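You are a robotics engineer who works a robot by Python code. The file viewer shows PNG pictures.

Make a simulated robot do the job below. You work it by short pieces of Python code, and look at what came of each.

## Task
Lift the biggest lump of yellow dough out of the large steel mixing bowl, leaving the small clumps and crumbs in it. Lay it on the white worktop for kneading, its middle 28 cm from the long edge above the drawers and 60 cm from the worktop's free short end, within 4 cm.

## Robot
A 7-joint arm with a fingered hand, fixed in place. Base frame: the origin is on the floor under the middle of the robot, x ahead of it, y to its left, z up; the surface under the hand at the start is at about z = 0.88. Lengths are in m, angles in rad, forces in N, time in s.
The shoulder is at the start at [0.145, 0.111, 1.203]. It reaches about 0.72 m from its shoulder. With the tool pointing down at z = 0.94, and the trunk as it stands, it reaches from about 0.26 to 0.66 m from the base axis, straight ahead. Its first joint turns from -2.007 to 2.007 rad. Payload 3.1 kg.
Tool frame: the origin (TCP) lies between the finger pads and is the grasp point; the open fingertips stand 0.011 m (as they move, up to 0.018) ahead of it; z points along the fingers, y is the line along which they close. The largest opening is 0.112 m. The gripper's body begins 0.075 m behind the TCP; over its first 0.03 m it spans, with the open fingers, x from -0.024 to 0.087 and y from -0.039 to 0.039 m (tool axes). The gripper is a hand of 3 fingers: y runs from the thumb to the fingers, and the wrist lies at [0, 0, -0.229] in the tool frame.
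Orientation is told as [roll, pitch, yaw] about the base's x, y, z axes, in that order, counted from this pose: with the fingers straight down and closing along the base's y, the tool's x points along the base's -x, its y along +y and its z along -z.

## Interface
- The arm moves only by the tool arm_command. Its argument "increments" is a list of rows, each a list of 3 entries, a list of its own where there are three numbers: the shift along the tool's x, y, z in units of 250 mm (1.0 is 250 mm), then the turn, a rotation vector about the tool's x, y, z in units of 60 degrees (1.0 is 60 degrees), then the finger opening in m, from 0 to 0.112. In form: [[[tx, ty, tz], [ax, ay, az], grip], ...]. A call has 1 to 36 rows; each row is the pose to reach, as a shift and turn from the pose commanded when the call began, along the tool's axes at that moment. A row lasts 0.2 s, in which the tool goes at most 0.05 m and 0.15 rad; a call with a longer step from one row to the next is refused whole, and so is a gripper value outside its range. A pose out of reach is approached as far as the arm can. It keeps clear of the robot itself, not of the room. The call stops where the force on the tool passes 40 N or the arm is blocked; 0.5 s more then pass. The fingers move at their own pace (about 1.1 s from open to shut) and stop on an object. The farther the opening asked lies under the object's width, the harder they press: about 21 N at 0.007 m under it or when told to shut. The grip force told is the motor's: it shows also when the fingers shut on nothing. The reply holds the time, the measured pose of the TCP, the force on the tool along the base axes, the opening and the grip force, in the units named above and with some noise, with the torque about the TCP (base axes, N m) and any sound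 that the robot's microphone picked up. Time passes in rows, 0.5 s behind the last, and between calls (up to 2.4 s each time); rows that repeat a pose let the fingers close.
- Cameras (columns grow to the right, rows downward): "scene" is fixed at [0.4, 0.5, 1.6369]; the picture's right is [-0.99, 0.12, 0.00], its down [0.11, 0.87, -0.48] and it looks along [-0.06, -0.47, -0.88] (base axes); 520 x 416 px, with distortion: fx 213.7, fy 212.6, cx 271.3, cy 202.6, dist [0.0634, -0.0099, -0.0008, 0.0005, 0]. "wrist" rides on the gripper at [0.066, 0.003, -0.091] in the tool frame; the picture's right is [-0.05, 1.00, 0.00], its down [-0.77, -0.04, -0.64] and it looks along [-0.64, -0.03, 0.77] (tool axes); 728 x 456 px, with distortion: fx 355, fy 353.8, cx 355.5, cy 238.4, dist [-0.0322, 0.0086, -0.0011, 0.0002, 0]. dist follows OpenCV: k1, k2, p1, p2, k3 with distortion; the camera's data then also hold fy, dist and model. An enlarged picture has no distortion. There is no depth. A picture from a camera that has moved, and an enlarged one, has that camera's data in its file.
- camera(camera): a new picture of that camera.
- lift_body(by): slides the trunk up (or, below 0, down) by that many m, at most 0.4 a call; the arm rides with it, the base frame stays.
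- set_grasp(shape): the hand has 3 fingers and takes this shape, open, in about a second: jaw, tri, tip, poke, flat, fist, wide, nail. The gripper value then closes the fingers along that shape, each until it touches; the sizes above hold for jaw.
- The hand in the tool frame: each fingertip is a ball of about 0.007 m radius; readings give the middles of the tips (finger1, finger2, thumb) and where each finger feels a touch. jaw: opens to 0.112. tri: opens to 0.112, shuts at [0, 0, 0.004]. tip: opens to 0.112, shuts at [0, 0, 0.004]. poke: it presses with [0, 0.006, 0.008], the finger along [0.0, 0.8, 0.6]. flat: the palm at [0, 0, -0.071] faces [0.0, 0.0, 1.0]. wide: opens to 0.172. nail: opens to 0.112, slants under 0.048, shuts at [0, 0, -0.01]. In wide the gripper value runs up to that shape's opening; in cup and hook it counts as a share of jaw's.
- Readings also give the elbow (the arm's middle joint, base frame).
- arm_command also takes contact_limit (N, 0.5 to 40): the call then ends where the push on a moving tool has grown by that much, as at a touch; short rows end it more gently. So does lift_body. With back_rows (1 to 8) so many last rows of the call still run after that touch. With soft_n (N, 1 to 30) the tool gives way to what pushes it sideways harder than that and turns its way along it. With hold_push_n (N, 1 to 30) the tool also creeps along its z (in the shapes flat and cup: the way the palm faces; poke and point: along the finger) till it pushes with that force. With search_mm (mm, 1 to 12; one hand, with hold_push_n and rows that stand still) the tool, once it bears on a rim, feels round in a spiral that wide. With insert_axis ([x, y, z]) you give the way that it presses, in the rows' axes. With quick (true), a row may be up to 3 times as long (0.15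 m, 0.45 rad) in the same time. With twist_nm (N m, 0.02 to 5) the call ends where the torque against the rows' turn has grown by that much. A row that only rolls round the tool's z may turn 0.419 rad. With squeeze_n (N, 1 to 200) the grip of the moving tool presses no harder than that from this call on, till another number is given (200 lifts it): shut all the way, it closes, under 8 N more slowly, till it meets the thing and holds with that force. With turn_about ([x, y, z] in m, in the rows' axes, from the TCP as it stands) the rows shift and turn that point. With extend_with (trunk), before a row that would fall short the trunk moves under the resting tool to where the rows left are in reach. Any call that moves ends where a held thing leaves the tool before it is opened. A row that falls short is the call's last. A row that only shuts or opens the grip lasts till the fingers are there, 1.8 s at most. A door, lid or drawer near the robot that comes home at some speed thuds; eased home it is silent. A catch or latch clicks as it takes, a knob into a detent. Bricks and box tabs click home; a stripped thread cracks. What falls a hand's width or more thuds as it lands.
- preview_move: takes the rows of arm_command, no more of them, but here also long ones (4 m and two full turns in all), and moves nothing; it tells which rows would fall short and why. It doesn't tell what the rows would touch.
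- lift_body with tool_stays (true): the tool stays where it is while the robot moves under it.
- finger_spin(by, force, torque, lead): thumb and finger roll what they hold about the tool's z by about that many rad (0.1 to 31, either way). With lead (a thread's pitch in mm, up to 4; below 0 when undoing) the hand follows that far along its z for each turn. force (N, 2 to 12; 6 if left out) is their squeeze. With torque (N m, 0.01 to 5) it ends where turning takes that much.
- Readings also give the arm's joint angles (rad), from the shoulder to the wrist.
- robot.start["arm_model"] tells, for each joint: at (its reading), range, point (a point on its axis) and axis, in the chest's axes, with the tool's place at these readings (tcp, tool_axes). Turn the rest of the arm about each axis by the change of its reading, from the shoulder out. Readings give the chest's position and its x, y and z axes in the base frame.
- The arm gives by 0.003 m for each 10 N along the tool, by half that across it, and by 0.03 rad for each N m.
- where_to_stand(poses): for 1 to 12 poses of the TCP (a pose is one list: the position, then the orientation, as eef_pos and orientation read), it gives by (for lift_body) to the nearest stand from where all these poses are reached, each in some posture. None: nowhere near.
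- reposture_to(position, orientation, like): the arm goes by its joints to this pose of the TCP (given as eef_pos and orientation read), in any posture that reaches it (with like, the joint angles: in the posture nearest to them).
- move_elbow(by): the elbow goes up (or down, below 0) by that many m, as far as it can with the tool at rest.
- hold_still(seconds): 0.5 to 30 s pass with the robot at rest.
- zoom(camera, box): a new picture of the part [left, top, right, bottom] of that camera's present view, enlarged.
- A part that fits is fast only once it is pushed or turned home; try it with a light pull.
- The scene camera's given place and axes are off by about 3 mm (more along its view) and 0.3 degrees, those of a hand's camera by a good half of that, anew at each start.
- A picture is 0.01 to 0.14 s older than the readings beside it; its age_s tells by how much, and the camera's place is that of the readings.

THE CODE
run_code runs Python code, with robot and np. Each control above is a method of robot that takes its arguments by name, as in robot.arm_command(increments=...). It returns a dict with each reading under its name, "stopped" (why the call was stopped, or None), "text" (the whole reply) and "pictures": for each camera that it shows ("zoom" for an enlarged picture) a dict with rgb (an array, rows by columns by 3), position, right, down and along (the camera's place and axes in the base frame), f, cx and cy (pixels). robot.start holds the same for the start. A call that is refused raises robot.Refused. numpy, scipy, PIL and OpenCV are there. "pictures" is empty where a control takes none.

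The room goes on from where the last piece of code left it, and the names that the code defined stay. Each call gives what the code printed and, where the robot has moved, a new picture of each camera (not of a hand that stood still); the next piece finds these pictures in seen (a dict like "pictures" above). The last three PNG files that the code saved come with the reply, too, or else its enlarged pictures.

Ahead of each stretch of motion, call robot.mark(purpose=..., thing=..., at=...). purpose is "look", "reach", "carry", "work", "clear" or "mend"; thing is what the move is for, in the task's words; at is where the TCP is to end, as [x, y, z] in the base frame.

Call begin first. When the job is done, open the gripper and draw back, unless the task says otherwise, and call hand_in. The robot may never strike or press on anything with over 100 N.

Request:
begin()

```text
The code runs in /workdir/runs/start0.
clock: 0.0
eef_pos: [0.1435, 0.3366, 1.1589]
orientation: [-0.001, 0.001, 0.001]
ft_force: [-0.6, -1.4, -0.1]
ft_torque: [-0.02, 0.0, 0.02]
grip_width: 0.1121
grip_force: 0.1
shape: jaw
fingertips: [[0.0094, 0.0621, 0.0047], [-0.0104, 0.0623, 0.0049], [-0.0005, -0.0634, 0.0041]]
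joint angles: [-0.913, -0.67, -0.124, 2.157, 0.0, 1.107, 0.012]
elbow: [0.1448, 0.1125, 1.4606]
trunk travel left (down, up): [-0.8, 0.19]
chest position: [0.0004, 0.0039, 1.2235]
chest axes: [[1.0, 0.0, 0.0], [0.0, 1.0, -0.0028], [0.0, 0.0028, 1.0]]
at 0 s; pictures: scene, wrist
```

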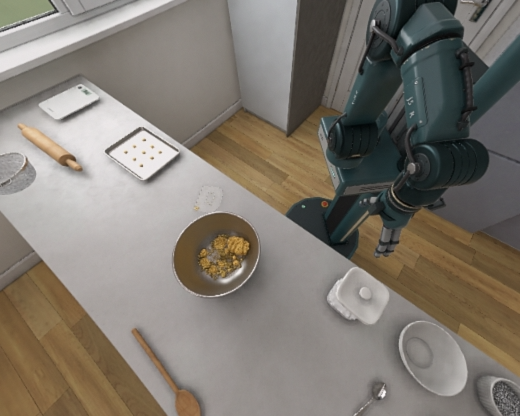

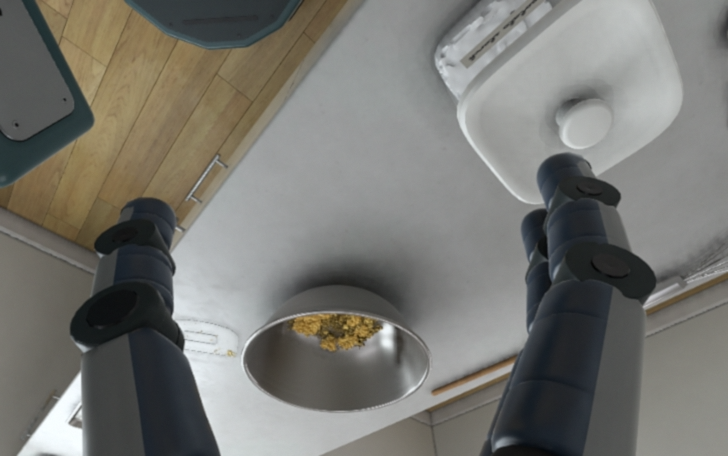

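```python
import numpy as np, cv2
from PIL import Image
print(robot.start.keys())
for k,v in robot.start['pictures'].items():
    print(k,{a:b for a,b in v.items() if a!='rgb'})
print(robot.start['arm_model'])
s=robot.start['pictures']['scene']
Image.fromarray(s['rgb']).resize((1560,1248),Image.LANCZOS).save('s.png')
z=robot.zoom(camera='scene',box=[160,195,275,310])
Image.fromarray(z['pictures']['zoom']['rgb']).save('z1.png')
print({a:b for a,b in z['pictures']['zoom'].items() if a!='rgb'}, z['pictures']['zoom']['rgb'].shape)
zb=z['pictures']['zoom']
```

```text
dict_keys(['stopped', 'text', 'clock', 'eef_pos', 'orientation', 'ft_force', 'ft_torque', 'grip_width', 'grip_force', 'shape', 'fingertips', 'joint angles', 'elbow', 'trunk travel left (down, up)', 'chest position', 'chest axes', 'pictures', 'arm_model'])
scene {'position': array([0.4   , 0.5   , 1.6369]), 'right': array([-0.9922,  0.1244,  0.    ]), 'down': array([ 0.1093,  0.8714, -0.4782]), 'along': array([-0.0595, -0.4745, -0.8782]), 'f': 213.7, 'cx': 271.3, 'cy': 202.6, 'fy': 212.6, 'dist': array([ 0.0634, -0.0099, -0.0008,  0.0005,  0.    ]), 'model': 'radial', 'age_s': 0.044}
wrist {'position': array([0.0769, 0.3401, 1.2512]), 'right': array([ 0.0469,  0.9989, -0.0024]), 'down': array([ 0.7714, -0.0348,  0.6354]), 'along': array([ 0.6346, -0.0316, -0.7722]), 'f': 355.0, 'cx': 355.5, 'cy': 238.4, 'fy': 353.8, 'dist': array([-0.0322,  0.0086, -0.0011,  0.0002,  0.    ]), 'model': 'radial', 'age_s': 0.035}
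{'at': [-0.91316, -0.66951, -0.12339, 2.15635, -0.00035, 1.10689, 0.01239], 'range': [[-1.95477, 1.95477], [-2.35619, 2.35619], [-0.31416, 2.70526], [0.03491, 2.56563], [-2.86234, 2.86234], [-2.00713, 2.00713], [-3.00197, 3.00197]], 'point': [[0.0599, -0.0032, -0.0999], [0.1455, 0.1074, -0.0196], [0.1455, 0.1073, 0.0004], [0.1455, 0.1108, 0.2383], [0.1445, 0.1908, 0.236], [0.1428, 0.3293, 0.1675], [0.1429, 0.3296, 0.0975]], 'axis': [[0.0, 0.0028, -1.0], [0.0, 0.0028, -1.0], [-0.9999, -0.012, -0.0001], [-0.9999, -0.012, -0.0001], [-0.0107, 0.8962, -0.4435], [-0.9999, -0.0121, -0.0003], [0.0003, 0.0045, -1.0]], 'slides': [False, False, False, False, False, False, False], 'tcp': [0.1429, 0.3303, -0.0613], 'tool_axes': [[-1.0, 0.0003, -0.0003], [0.0003, 1.0, 0.0045], [0.0003, 0.0045, -1.0]]}
{'position': array([0.4   , 0.5   , 1.6369]), 'right': array([-0.9922,  0.1244,  0.    ]), 'down': array([ 0.1093,  0.8714, -0.4782]), 'along': array([-0.0595, -0.4745, -0.8782]), 'f': 781.5, 'cx': 453.7, 'cy': 27.8, 'age_s': 0.044} (417, 520, 3)
at 0 s; pictures: s.png, z1.png
```

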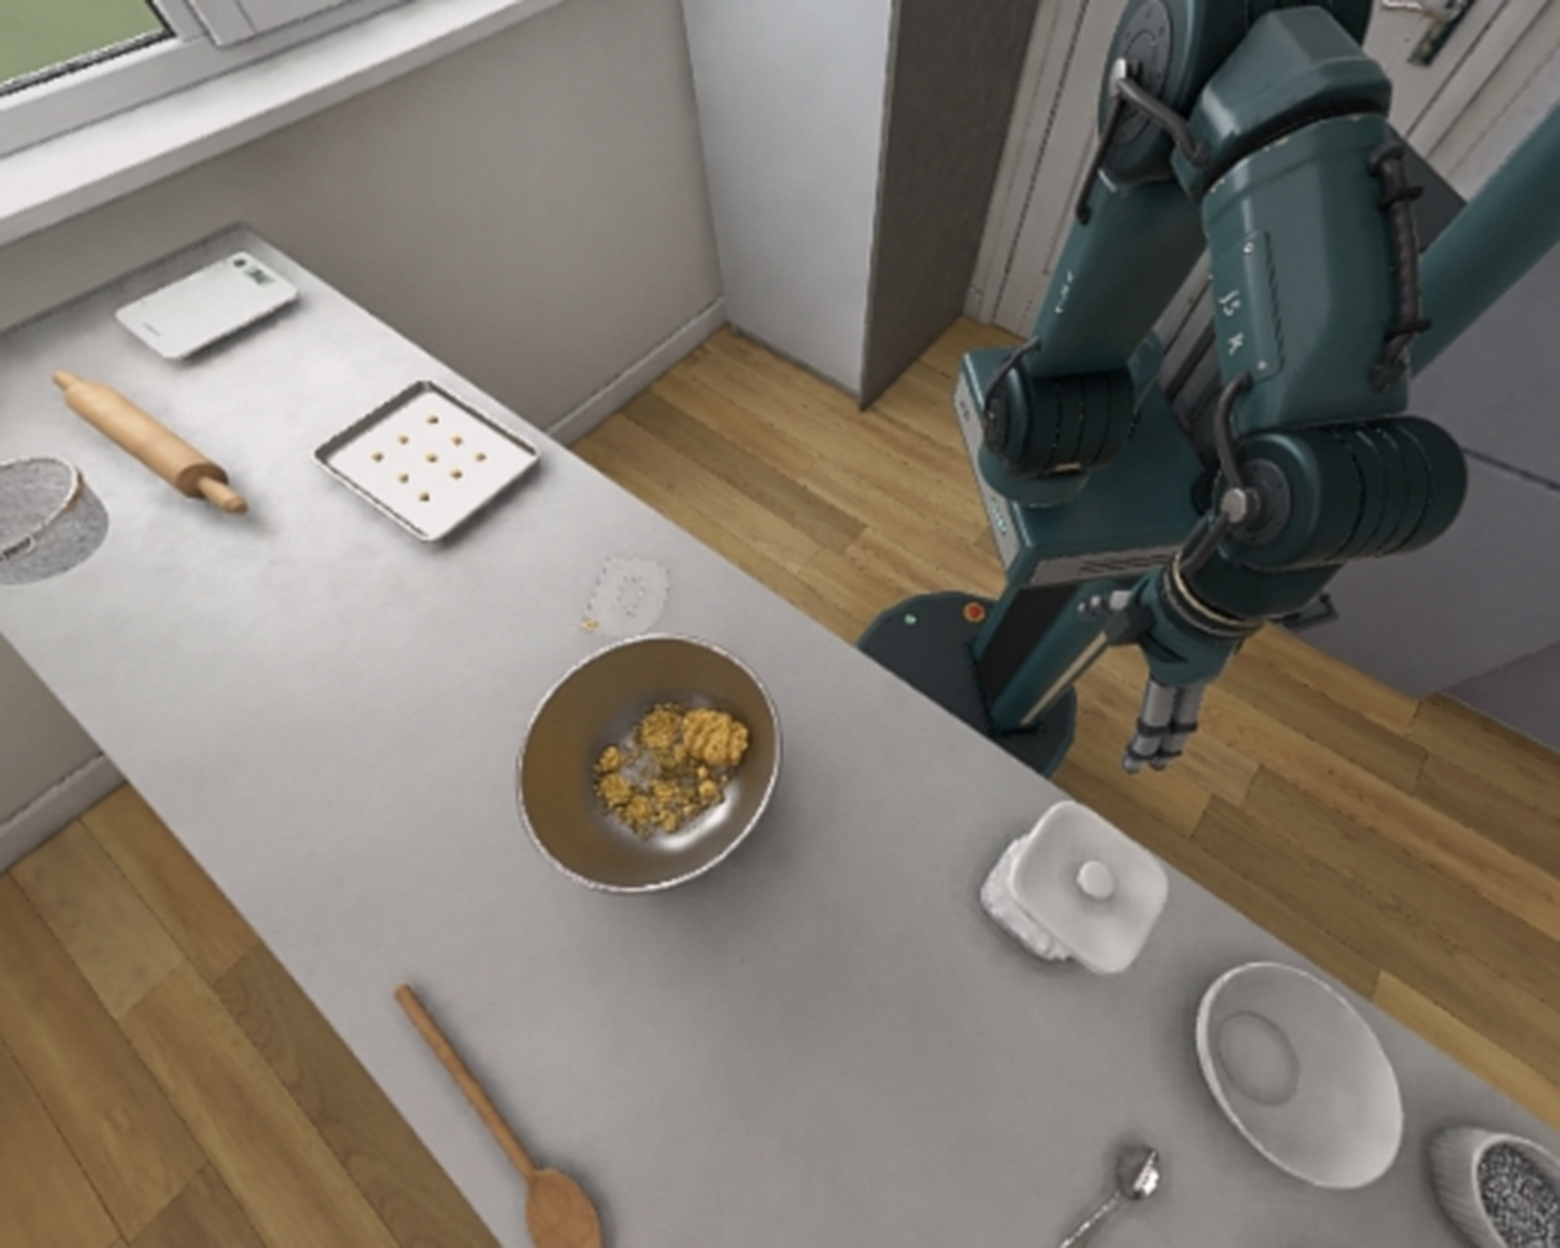

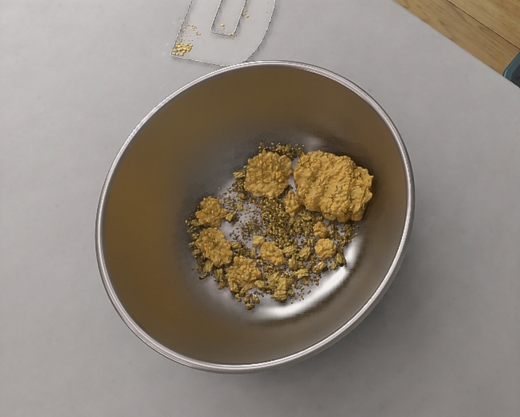

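```python
def ray(p,u,v):
    f=p['f']; fy=p.get('fy',f)
    if 'dist' in p and p['dist'] is not None:
        K=np.array([[f,0,p['cx']],[0,fy,p['cy']],[0,0,1]])
        x,y=cv2.undistortPointsIter(np.array([[[u,v]]],float),K,np.array(p['dist'],float),None,None,(3,100,1e-9))[0,0]
    else:
        x,y=(u-p['cx'])/f,(v-p['cy'])/fy
    d=x*np.array(p['right'])+y*np.array(p['down'])+np.array(p['along'])
    return np.array(p['position']),d/np.linalg.norm(d)
def onz(p,u,v,z=0.88):
    o,d=ray(p,u,v); return o+d*(z-o[2])/d[2]
def proj(p,X):
    X=np.atleast_2d(X)-np.array(p['position'])
    c=np.stack([X@p['right'],X@p['down'],X@p['along']],1)
    K=np.array([[p['f'],0,p['cx']],[0,p.get('fy',p['f']),p['cy']],[0,0,1]])
    d=np.array(p.get('dist',np.zeros(5)),float)
    return cv2.projectPoints(c,np.zeros(3),np.zeros(3),K,d)[0][:,0]
w=robot.start['pictures']['wrist']
for name,(u,v) in dict(corner=(243,225),e1=(560,443),e2=(860,650),e3=(1050,778),e4=(1380,1010),e5=(1559,1135),b1=(0,635),b2=(125,780),b3=(495,1247),wall=(0,335),bowl=(650,770),lump=(715,737)).items():
    print(name,onz(s,(u+.5)/3-.5,(v+.5)/3-.5).round(3))
for name,(u,v) in dict(e1=(363,0),e2=(180,240),e3=(20,450),b1=(430,408),b2=(330,452),b3=(728,275)).items():
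    print(name,onz(w,u,v).round(3))
Image.fromarray(w['rgb']).resize((1456,912),Image.LANCZOS).save('w.png')
z=robot.zoom(camera='scene',box=[390,310,520,416])
Image.fromarray(z['pictures']['zoom']['rgb']).resize((1040,834)).save('z1.png')
z=robot.zoom(camera='wrist',box=[528,150,728,400])
Image.fromarray(z['pictures']['zoom']['rgb']).save('z2.png')
```

```text
corner [ 1.296 -0.844  0.88 ]
e1 [ 0.702 -0.248  0.88 ]
e2 [0.298 0.159 0.88 ]
e3 [0.106 0.348 0.88 ]
e4 [-0.135  0.597  0.88 ]
e5 [-0.233  0.698  0.88 ]
b1 [1.35  0.004 0.88 ]
b2 [1.141 0.213 0.88 ]
b3 [0.692 0.666 0.88 ]
wall [ 1.58  -0.567  0.88 ]
bowl [0.568 0.282 0.88 ]
lump [0.491 0.252 0.88 ]
e1 [0.111 0.344 0.88 ]
e2 [0.374 0.084 0.88 ]
e3 [ 1.125 -0.669  0.88 ]
b1 [0.889 0.47  0.88 ]
b2 [1.145 0.218 0.88 ]
b3 [0.48  0.887 0.88 ]
at 0 s; pictures: w.png, z1.png, z2.png
```

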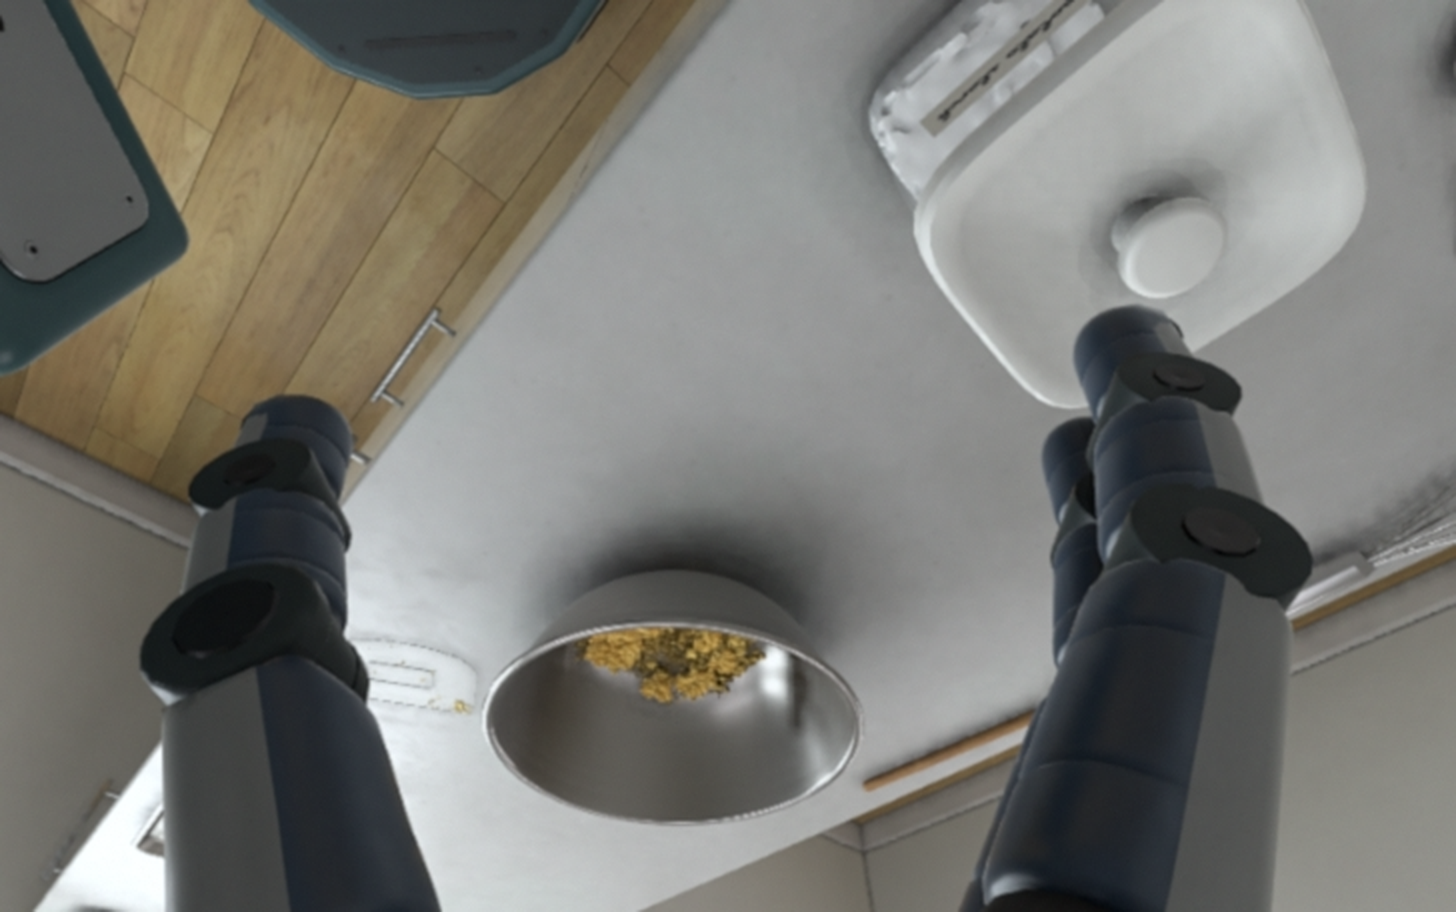

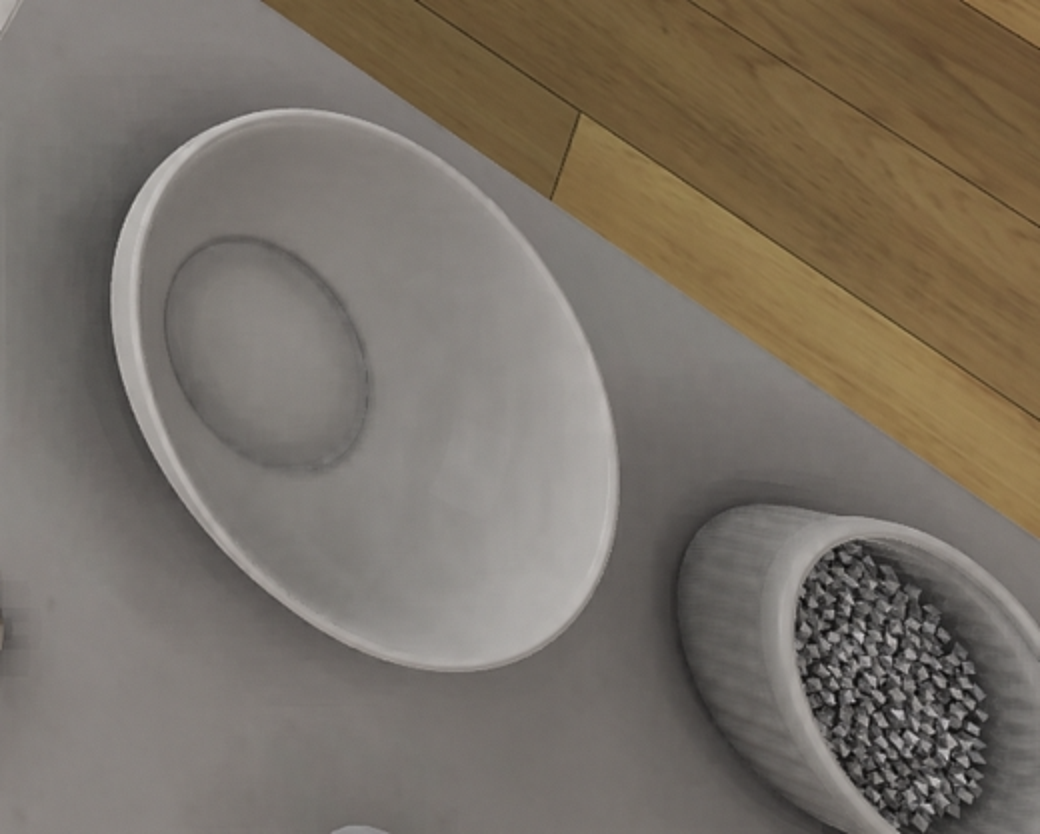

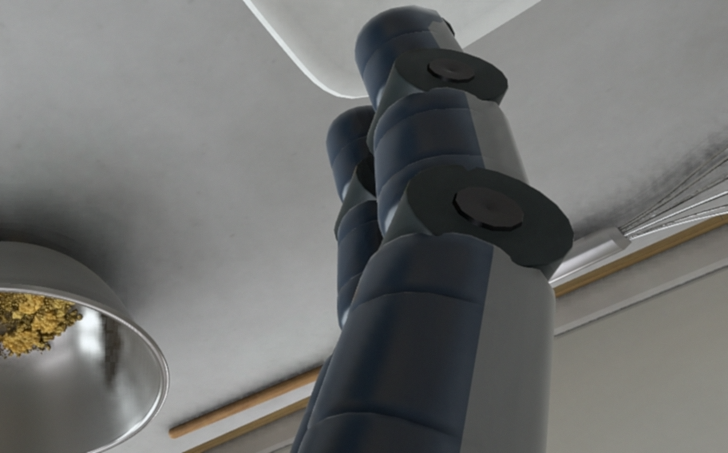

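```python
z=robot.zoom(camera='scene',box=[190,222,260,285]); zl=z['pictures']['zoom']
Image.fromarray(zl['rgb']).resize((zl['rgb'].shape[1]*2,zl['rgb'].shape[0]*2),Image.LANCZOS).save('z1.png')
z=robot.zoom(camera='wrist',box=[225,275,445,420]); zw=z['pictures']['zoom']
Image.fromarray(zw['rgb']).resize((zw['rgb'].shape[1]*2,zw['rgb'].shape[0]*2),Image.LANCZOS).save('z2.png')
Image.fromarray(zb['rgb']).resize((zb['rgb'].shape[1]*2,zb['rgb'].shape[0]*2),Image.LANCZOS).save('z3.png')
for p in (zl,zw): print(p['f'],p['cx'],p['cy'],p['rgb'].shape)
def st(P): return np.array([(P[1]-P[0])/2**.5,(P[0]+P[1])/2**.5])
for u,v in [(570,445),(720,325),(10,872),(125,783)]:
    print(st(onz(s,u/3,v/3,0)))
```

```text
1420.5 565.1 -128.7 (417, 520, 3)
1087.5 427.9 -112.8 (453, 728, 3)
[-1.49748006 -0.05851939]
[-1.50307093 -0.81218272]
[-1.48204623  1.57461812]
[-1.49018009  1.33451591]
at 0 s; pictures: z1.png, z2.png, z3.png
```

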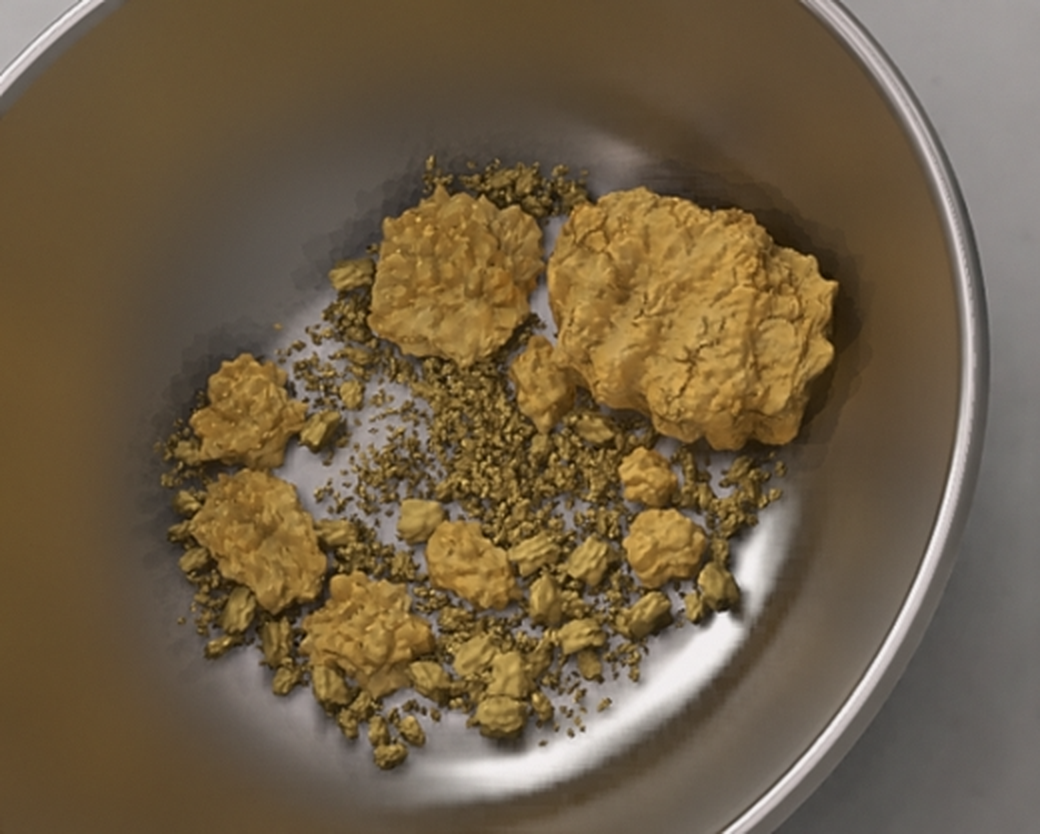

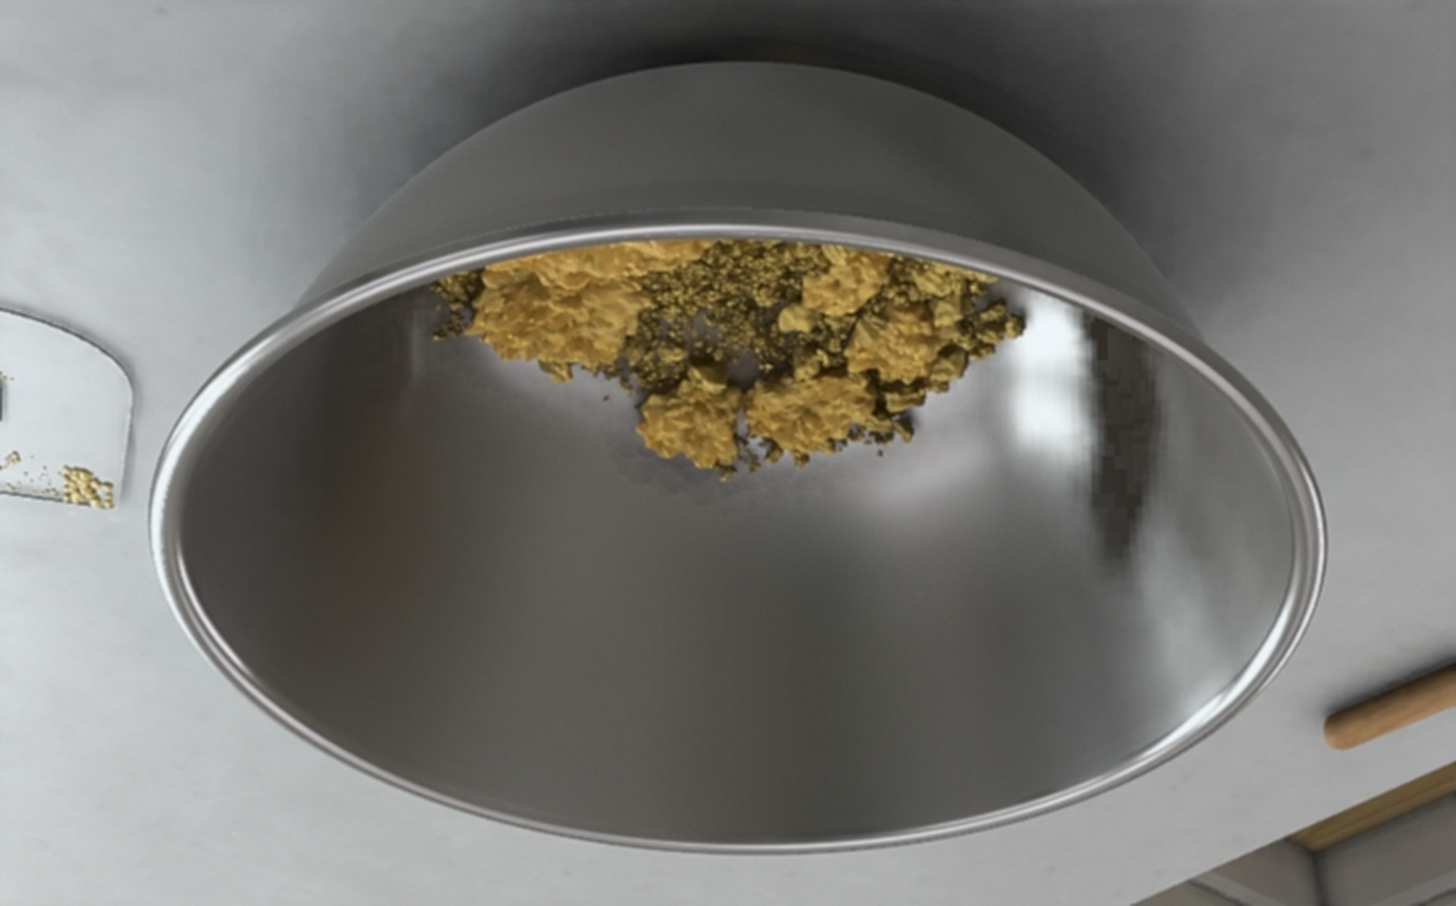

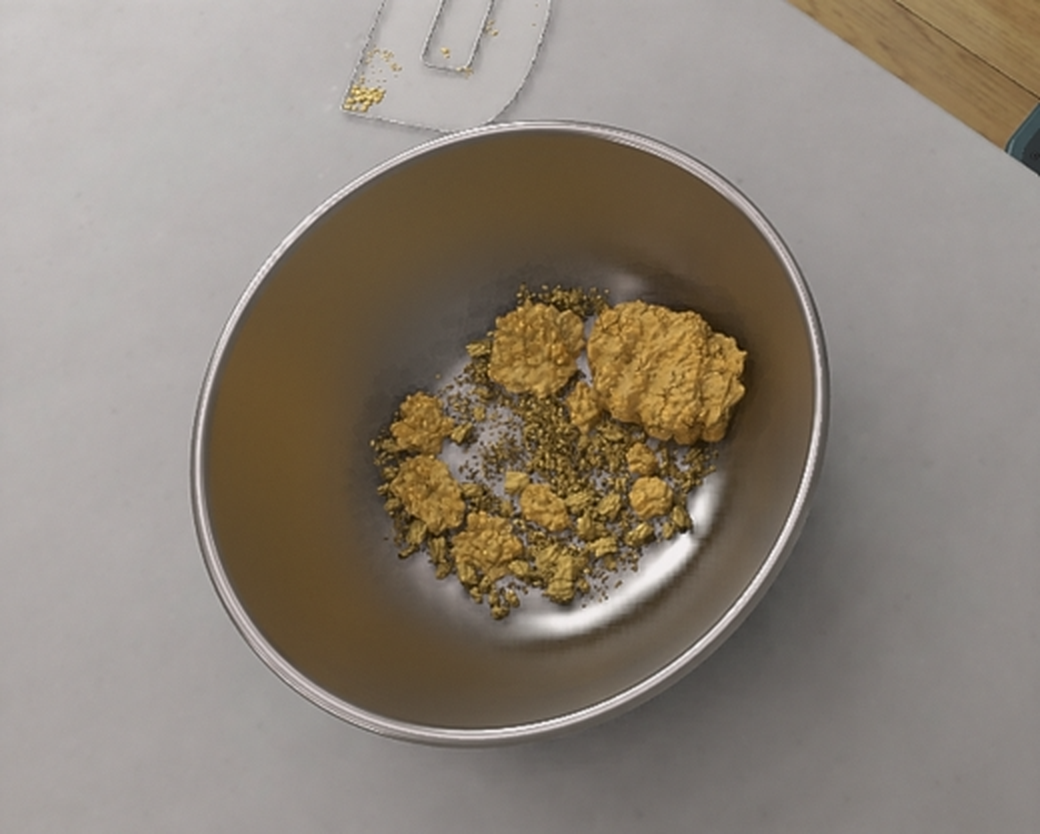

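```python
from scipy.optimize import least_squares
def h(u,v): return ((u+.5)/2-.5,(v+.5)/2-.5)
rs=[(560,121),(829,400),(191,470),(480,745),(300,222),(750,195),(775,572),(260,662),(650,688)]
rw=[(740,224),(150,520),(1327,540),(740,855),(330,750),(1200,735)]
def res(q):
    r=[]
    for p,L in ((zb,rs),(zw,rw)):
        for u,v in L:
            P=onz(p,*h(u,v),q[2]); r.append(np.hypot(P[0]-q[0],P[1]-q[1])-q[3])
    return r
f=least_squares(res,[.55,.3,1,.13]); print(f.x,np.round(f.fun,4)); bowl=f.x
def tri(*obs):
    A=np.zeros((3,3));b=np.zeros(3);R=[]
    for p,u,v in obs:
        o,d=ray(p,u,v);M=np.eye(3)-np.outer(d,d);A+=M;b+=M@o;R.append((M,o))
    X=np.linalg.solve(A,b)
    return X.round(4),[round(float(np.linalg.norm(M@(X-o))),4) for M,o in R]
print('clumpA',tri((zl,*h(245,412)),(zw,*h(690,420))))
print('clumpB',tri((zl,*h(258,540)),(zw,*h(808,412))))
print('clumpC',tri((zl,*h(365,632)),(zw,*h(897,345))))
print('clump mid',tri((zl,*h(457,277)),(zw,*h(560,315))))
print('crumb',tri((zl,*h(421,520)),(zw,*h(795,318))))
print('crumb',tri((zl,*h(277,326)),(zw,*h(607,398))))
print('scraper corner',tri((zb,*h(342,108)),(zw,*h(115,508))))
for zz in (.90,.92,.94):
    print(zz,[onz(zl,*h(u,v),zz)[:2].round(3).tolist() for u,v in [(690,315),(550,270),(640,188),(750,212),(835,285),(795,438),(690,440),(590,395)]])
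```

```text
[0.54383415 0.29082851 0.98046013 0.13435993] [-0.001   0.0007 -0.0003  0.0004 -0.      0.0017  0.0003  0.0018 -0.0016
 -0.0013  0.0008  0.0007  0.0012 -0.0017 -0.0018]
clumpA (array([0.6076, 0.2675, 0.8909]), [0.0005, 0.0005])
clumpB (array([0.6032, 0.3017, 0.892 ]), [0.0009, 0.0009])
clumpC (array([0.5762, 0.3279, 0.8898]), [0.001, 0.001])
clump mid (array([0.5503, 0.2389, 0.8963]), [0.0007, 0.0007])
crumb (array([0.5616, 0.3011, 0.8907]), [0.0012, 0.0012])
crumb (array([0.6003, 0.2442, 0.888 ]), [0.0002, 0.0002])
scraper corner (array([0.6553, 0.0873, 0.8844]), [0.0002, 0.0002])
0.9 [[0.488, 0.259], [0.525, 0.242], [0.5, 0.222], [0.47, 0.233], [0.449, 0.256], [0.463, 0.296], [0.49, 0.293], [0.515, 0.278]]
0.92 [[0.486, 0.266], [0.521, 0.249], [0.497, 0.23], [0.469, 0.24], [0.448, 0.262], [0.461, 0.301], [0.487, 0.298], [0.512, 0.284]]
0.94 [[0.483, 0.272], [0.518, 0.256], [0.494, 0.237], [0.467, 0.247], [0.446, 0.269], [0.459, 0.307], [0.485, 0.304], [0.509, 0.29]]
at 0 s; pictures: none, as the robot has not moved
```

```python
from scipy.spatial.transform import Rotation as Rot, Slerp
from scipy.interpolate import CubicSpline
R0=np.diag([-1.,1,-1])
def Rof(rpy): return Rot.from_euler('xyz',rpy).as_matrix()@R0
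def Ryt(yaw,tilt,roll=0): return Rot.from_euler('xyz',np.radians([roll,tilt,yaw])).as_matrix()@R0
def rpy(R): return Rot.from_matrix(R@R0).as_euler('xyz')
cmd=dict(p=np.array(robot.start['eef_pos'],float),R=Rof(robot.start['orientation']),g=0.112)
def rows_of(poses):
    out=[]
    for p,R,g in poses:
        t=cmd['R'].T@(np.array(p)-cmd['p'])/0.25
        a=Rot.from_matrix(cmd['R'].T@R).as_rotvec()/np.radians(60)
        out.append([t.round(5).tolist(),a.round(5).tolist(),round(float(g),4)])
    return out
def bez(ctrl,R1,g1,n,ease=True,rot_from=0.,rot_to=1.):
    ctrl=[cmd['p']]+[np.array(c,float) for c in ctrl]
    def B(u):
        P=list(ctrl)
        while len(P)>1: P=[(1-u)*a+u*b for a,b in zip(P[:-1],P[1:])]
        return P[0]
    U=np.linspace(0,1,200);PP=np.array([B(u) for u in U]);L=np.r_[0,np.cumsum(np.linalg.norm(np.diff(PP,axis=0),axis=1))]
    sl=Slerp([0,1],Rot.from_matrix([cmd['R'],R1]));out=[]
    for i in range(1,n+1):
        x=i/n; e=(0.5*x+0.5*(3*x*x-2*x**3)) if ease else x
        u=np.interp(e*L[-1],L,U); k=np.clip((e-rot_from)/(rot_to-rot_from),0,1)
        out.append((B(u),sl(k).as_matrix(),cmd['g']+(g1-cmd['g'])*e))
    return out
def go(poses,**kw):
    r=robot.arm_command(increments=rows_of(poses),**kw)
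    if r['stopped'] is None: cmd.update(p=np.array(poses[-1][0]),R=poses[-1][1],g=poses[-1][2])
    else: cmd.update(p=np.array(r['eef_pos'],float),R=Rof(r['orientation']),g=poses[-1][2])
    print(r['text']); return r
Rg=Ryt(-10,18)
P1=bez([[0.36,0.29,1.15],[0.47,0.27,1.10],[0.49,0.265,1.02]],Rg,0.095,13)
print(robot.preview_move(increments=rows_of(P1+[(np.array([0.486,0.266,0.905]),Rg,0.095)]))['text'])
```

```text
every row is in reach
fingertips at the last pose, as now bent (base frame): [[0.486, 0.328, 0.905], [0.504, 0.324, 0.899], [0.473, 0.203, 0.903]]
at 0 s; pictures: scene, wrist
```

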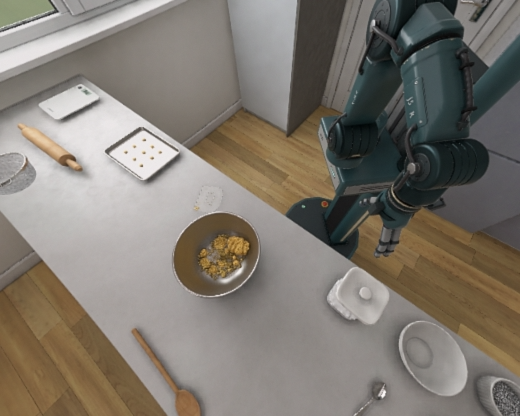

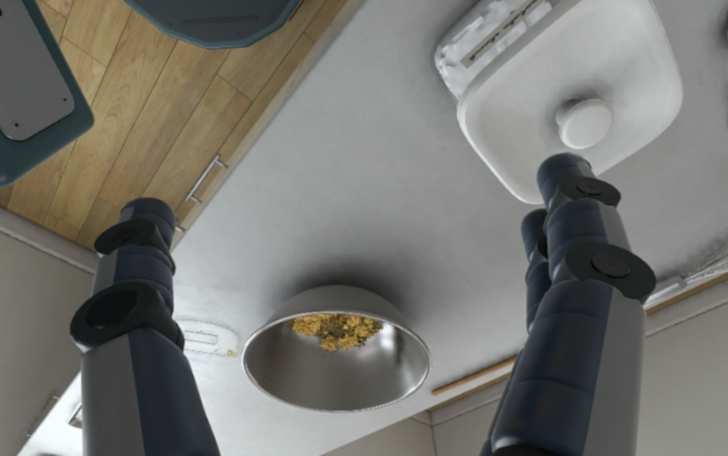

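```python
P1=bez([[0.36,0.29,1.15],[0.49,0.27,1.11],[0.495,0.266,1.00]],Rg,0.092,13)
robot.mark(purpose='reach',thing='biggest lump of yellow dough',at=[0.495,0.266,1.00])
r=go(P1)
w2=r['pictures']['wrist']
z=robot.zoom(camera='wrist',box=[200,110,560,400]); zw2=z['pictures']['zoom']
Image.fromarray(zw2['rgb']).resize((zw2['rgb'].shape[1]*2,zw2['rgb'].shape[0]*2),Image.LANCZOS).save('z2.png')
```

```text
clock: 3.8
eef_pos: [0.4947, 0.265, 1.0037]
orientation: [-0.001, 0.313, -0.177]
ft_force: [0.5, -1.1, 0.0]
ft_torque: [0.0, 0.03, -0.02]
grip_width: 0.092
grip_force: 0.1
shape: jaw
fingertips: [[0.0094, 0.0528, 0.0036], [-0.0102, 0.0534, 0.0042], [0.001, -0.0532, 0.0042]]
joint angles: [-0.316, -0.194, 1.0, 1.168, 0.209, 1.225, -0.979]
elbow: [0.3826, 0.1485, 1.3213]
joints allow a turn about the tool's z of: [4.014, -2.094]
trunk travel left (down, up): [-0.8, 0.19]
chest position: [0.0026, 0.0026, 1.2229]
chest axes: [[1.0, 0.0, -0.0019], [0.0, 1.0, -0.0024], [0.0019, 0.0024, 1.0]]
Traceback (most recent call last):
  File "code6", line 5, in <module>
    w2=r['pictures']['wrist']
       ~~~~~~~~~~~~~^^^^^^^^^
KeyError: 'wrist'
at 4 s; pictures: scene, wrist
```

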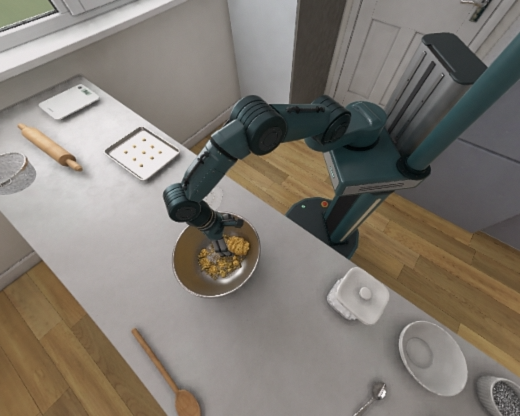

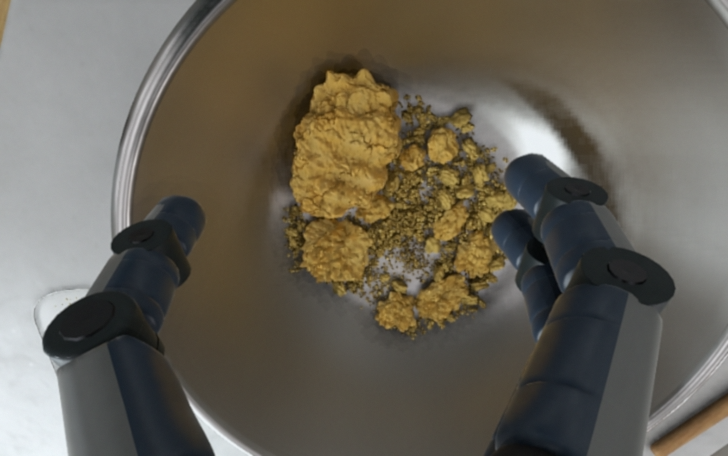

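```python
w2=seen['wrist']
z=robot.zoom(camera='wrist',box=[230,50,510,300]); zw2=z['pictures']['zoom']
Image.fromarray(zw2['rgb']).resize((zw2['rgb'].shape[1]*2,zw2['rgb'].shape[0]*2),Image.LANCZOS).save('z2.png')
z=robot.zoom(camera='scene',box=[218,228,258,268]); zl2=z['pictures']['zoom']
Image.fromarray(zl2['rgb']).resize((zl2['rgb'].shape[1]*2,zl2['rgb'].shape[0]*2),Image.LANCZOS).save('z1.png')
def ortho(p,zz,x0=.42,x1=.58,y0=.19,y1=.35,n=640):
    X,Y=np.meshgrid(np.linspace(x0,x1,n),np.linspace(y1,y0,n))
    uv=proj(p,np.c_[X.ravel(),Y.ravel(),np.full(n*n,zz)]).reshape(n,n,2).astype(np.float32)
    im=cv2.remap(p['rgb'],uv[...,0],uv[...,1],cv2.INTER_CUBIC)
    return im
def grid(im,x0=.42,x1=.58,y0=.19,y1=.35,step=.02):
    im=im.copy();n=im.shape[0]
    for x in np.arange(x0,x1,step):
        u=int((x-x0)/(x1-x0)*n);cv2.line(im,(u,0),(u,n),(0,200,255),1);cv2.putText(im,'%.2f'%x,(u+2,12),0,.4,(255,255,255))
    for y in np.arange(y0,y1,step):
        v=int((y1-y)/(y1-y0)*n);cv2.line(im,(0,v),(n,v),(0,200,255),1);cv2.putText(im,'%.2f'%y,(2,v-2),0,.4,(255,255,255))
    return im
Image.fromarray(np.hstack([grid(ortho(zl,.91)),grid(ortho(zw2,.91))])).save('o.png')
print(zw2['position'])
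```

```text
[0.4614 0.2732 1.11  ]
at 4 s; pictures: z2.png, z1.png, o.png
```

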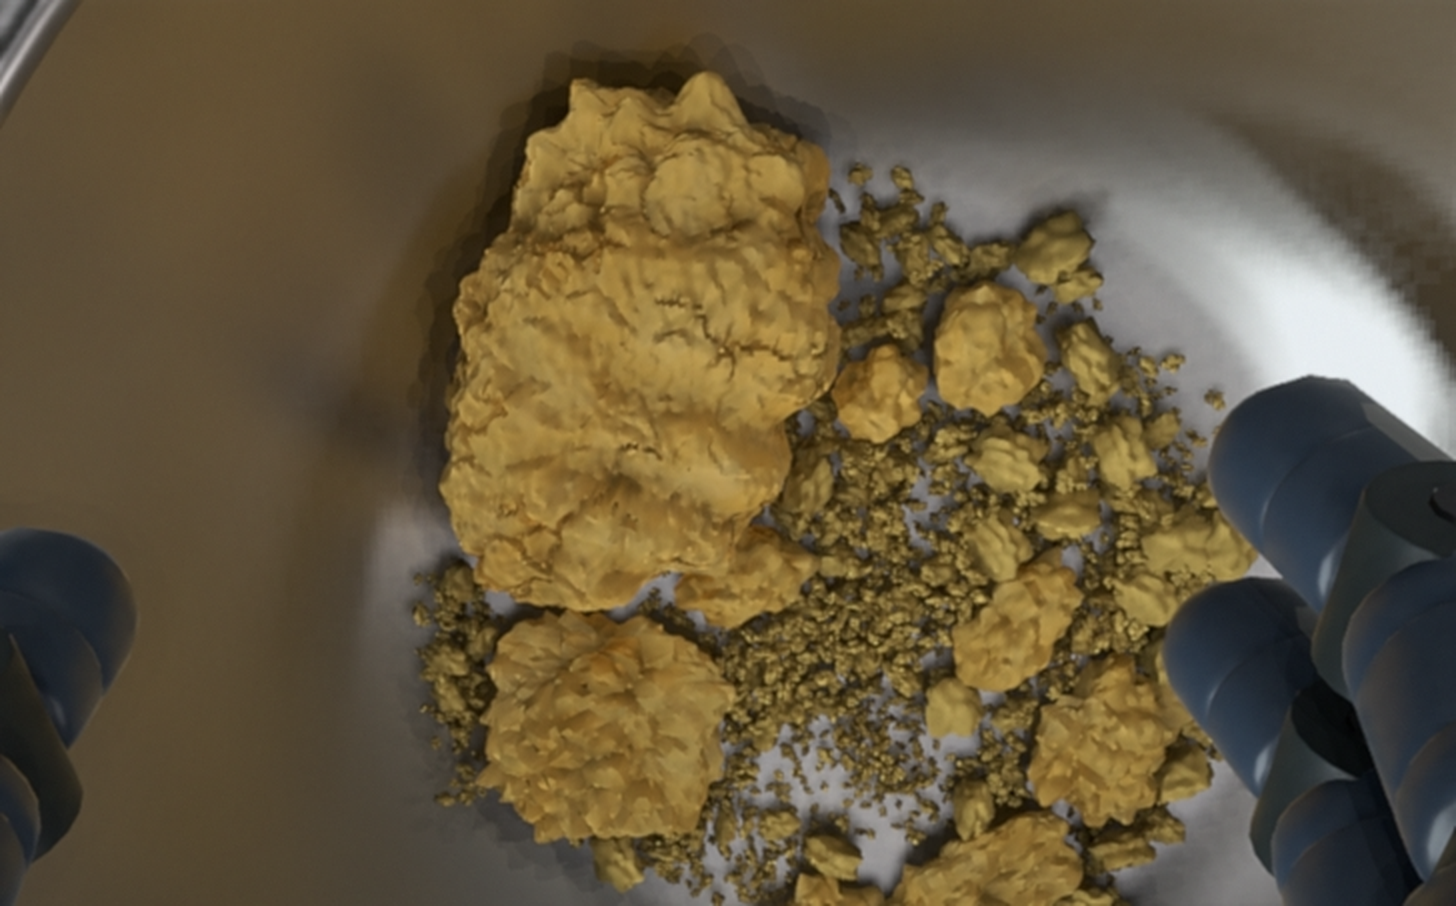

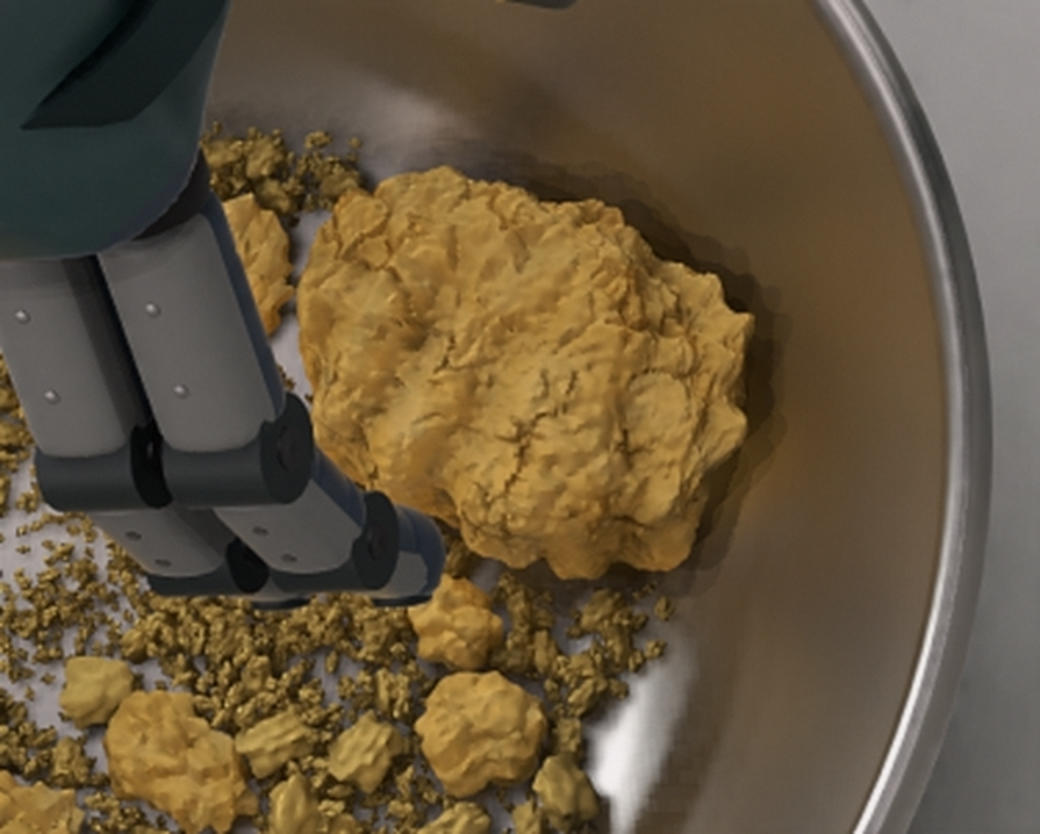

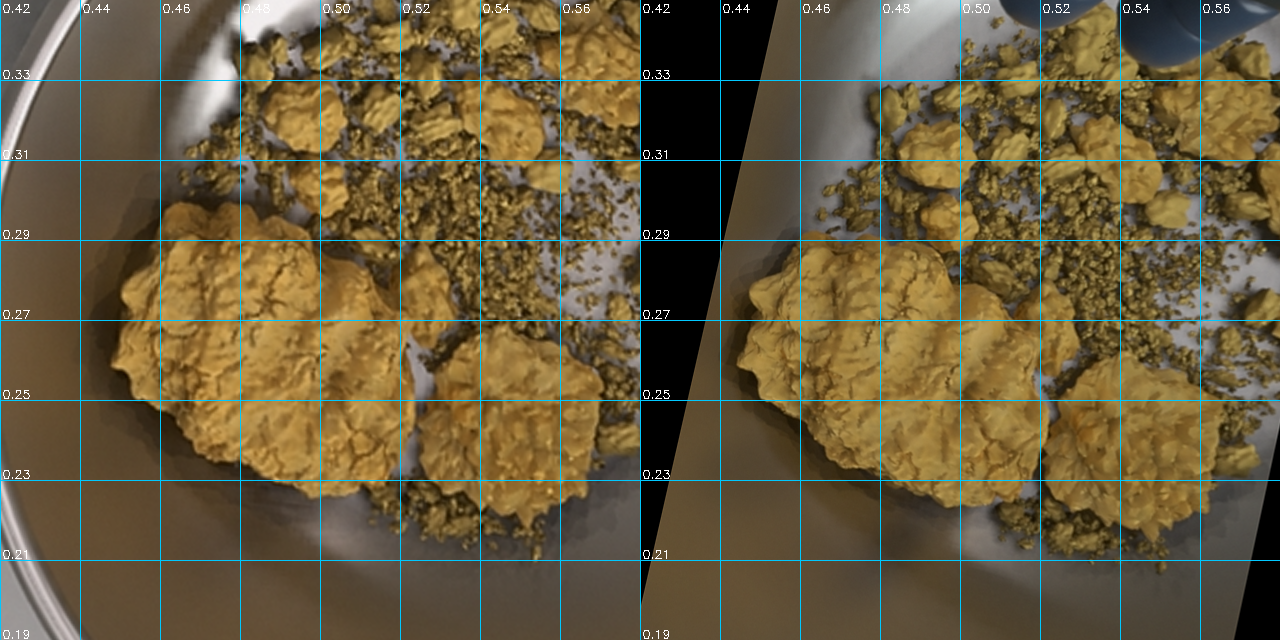

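```python
from scipy.ndimage import gaussian_filter as gf
def gray(im):
    g=im.astype(float).mean(2); g=gf(g,1)-gf(g,8); return g
Z=np.arange(.875,.94,.001);S=[]
for zz in Z:
    a=gray(ortho(zl,zz,n=480));b=gray(ortho(zw2,zz,n=480))
    S.append(gf(a*b,10)/np.sqrt(gf(a*a,10)*gf(b*b,10)+1e-6))
S=np.array(S);H=Z[S.argmax(0)];C=S.max(0)
xs=np.arange(.45,.561,.01)
print('     ',' '.join('%7.2f'%x for x in xs))
for y in np.arange(.33,.215,-.01):
    v=int((.35-y)/.16*479)
    print('%.2f '%y,' '.join('%4d/%2d'%(H[v,int((x-.42)/.16*479)]*1000,C[v,int((x-.42)/.16*479)]*10) for x in xs))
print(tri((zl2,*h(527,432)),(zw2,*h(728,348))))
print(tri((zl2,*h(752,317)),(zw2,*h(577,80))))
print(tri((zl2,*h(745,425)),(zw2,*h(708,72))))
print(tri((zl2,*h(660,405)),(zw2,*h(690,180))))
print(tri((zl2,*h(455,620)),(zw2,*h(880,392))))
print(tri((zl2,*h(482,730)),(zw2,*h(990,347))))
```

```text
0.45    0.46    0.47    0.48    0.49    0.50    0.51    0.52    0.53    0.54    0.55    0.56
0.33   909/ 5  906/ 2  914/ 5  910/ 1  928/ 2  891/ 3  891/ 3  888/ 4  891/ 5  917/ 4  888/ 5  888/ 4
0.32   904/ 4  896/ 7  889/ 6  886/ 4  887/ 2  892/ 4  888/ 4  889/ 4  888/ 5  888/ 4  889/ 5  888/ 3
0.31   924/ 2  898/ 6  882/ 3  887/ 3  890/ 3  888/ 6  888/ 4  885/ 3  888/ 5  887/ 7  887/ 6  881/ 3
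0.30   927/ 3  917/ 2  916/ 3  925/ 2  914/ 1  888/ 5  889/ 2  882/ 2  886/ 2  886/ 6  886/ 3  887/ 7
0.29   908/ 4  907/ 4  937/ 2  895/ 2  916/ 1  885/ 3  886/ 4  885/ 4  885/ 6  885/ 7  885/ 6  881/ 3
0.28   912/ 2  935/ 3  936/ 3  909/ 4  911/ 2  891/ 3  887/ 6  885/ 6  884/ 7  884/ 7  885/ 6  882/ 3
0.27   922/ 4  935/ 2  921/ 3  908/ 3  904/ 3  904/ 5  901/ 5  891/ 6  888/ 7  885/ 5  884/ 7  882/ 4
0.26   910/ 1  912/ 1  933/ 1  909/ 2  912/ 3  902/ 4  899/ 7  900/ 4  882/ 5  883/ 6  885/ 6  885/ 3
0.25   875/ 0  898/ 1  938/ 2  915/ 5  904/ 4  899/ 3  899/ 7  885/ 3  877/ 7  883/ 8  886/ 7  887/ 5
0.24   895/ 5  892/ 5  899/ 1  908/ 3  906/ 3  899/ 5  897/ 8  895/ 7  895/ 5  884/ 6  887/ 5  893/ 3
0.23   882/ 3  882/ 5  876/ 3  899/ 5  890/ 4  898/ 6  895/ 8  889/ 3  880/ 4  888/ 4  892/ 4  891/ 5
0.22   875/ 4  876/ 4  875/ 4  890/ 5  891/ 7  894/ 8  889/ 4  877/ 3  878/ 7  879/ 3  891/ 2  912/ 2
(array([0.4863, 0.2727, 0.9066]), [0.0004, 0.0004])
(array([0.4461, 0.2604, 0.9174]), [0.0013, 0.0013])
(array([0.4489, 0.278 , 0.9149]), [0.0012, 0.0012])
(array([0.4623, 0.2726, 0.9136]), [0.0015, 0.0015])
(array([0.5022, 0.2968, 0.8852]), [0.0007, 0.0007])
(array([0.4983, 0.3161, 0.8871]), [0.0006, 0.0006])
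at 4 s; pictures: none, as the robot has not moved
```

```python
sil=[(297,303),(340,246),(400,187),(470,135),(550,96),(640,70),(740,61),(830,68),(920,94),(1000,133),(1070,183),(1130,240),(1170,290),(1200,338)]
for zz in np.arange(.88,.981,.005):
    rr=[np.hypot(*(onz(zw,*h(u,v),zz)[:2]-bowl[:2])) for u,v in sil]
    print(round(zz,3),round(min(rr[:7]),4),round(min(rr[6:]),4))
# rim from the present wrist view
for u,v in [(112,200),(130,110),(190,8),(240,445),(680,415)]:
    P=onz(w2,u,v,bowl[2]);print(P.round(3),np.hypot(*(P[:2]-bowl[:2])).round(4))
Image.fromarray(grid(ortho(zw2,.895,.43,.54,.2,.32,900),.43,.54,.2,.32,.01)).save('o.png')
```

```text
0.88 0.0714 0.0714
0.885 0.0768 0.0768
0.89 0.0821 0.0821
0.895 0.0875 0.0868
0.9 0.0928 0.0913
0.905 0.0973 0.0953
0.91 0.1012 0.099
0.915 0.1046 0.1022
0.92 0.1072 0.1057
0.925 0.1101 0.1082
0.93 0.1124 0.111
0.935 0.1145 0.113
0.94 0.1163 0.1151
0.945 0.1177 0.1166
0.95 0.1196 0.1184
0.955 0.1218 0.1207
0.96 0.1243 0.1232
0.965 0.1272 0.1262
0.97 0.1304 0.1294
0.975 0.1339 0.1329
0.98 0.1376 0.1367
[0.475 0.172 0.98 ] 0.1375
[0.447 0.193 0.98 ] 0.1378
[0.423 0.226 0.98 ] 0.1376
[0.612 0.175 0.98 ] 0.1343
[0.637 0.396 0.98 ] 0.141
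at 4 s; pictures: o.png
```

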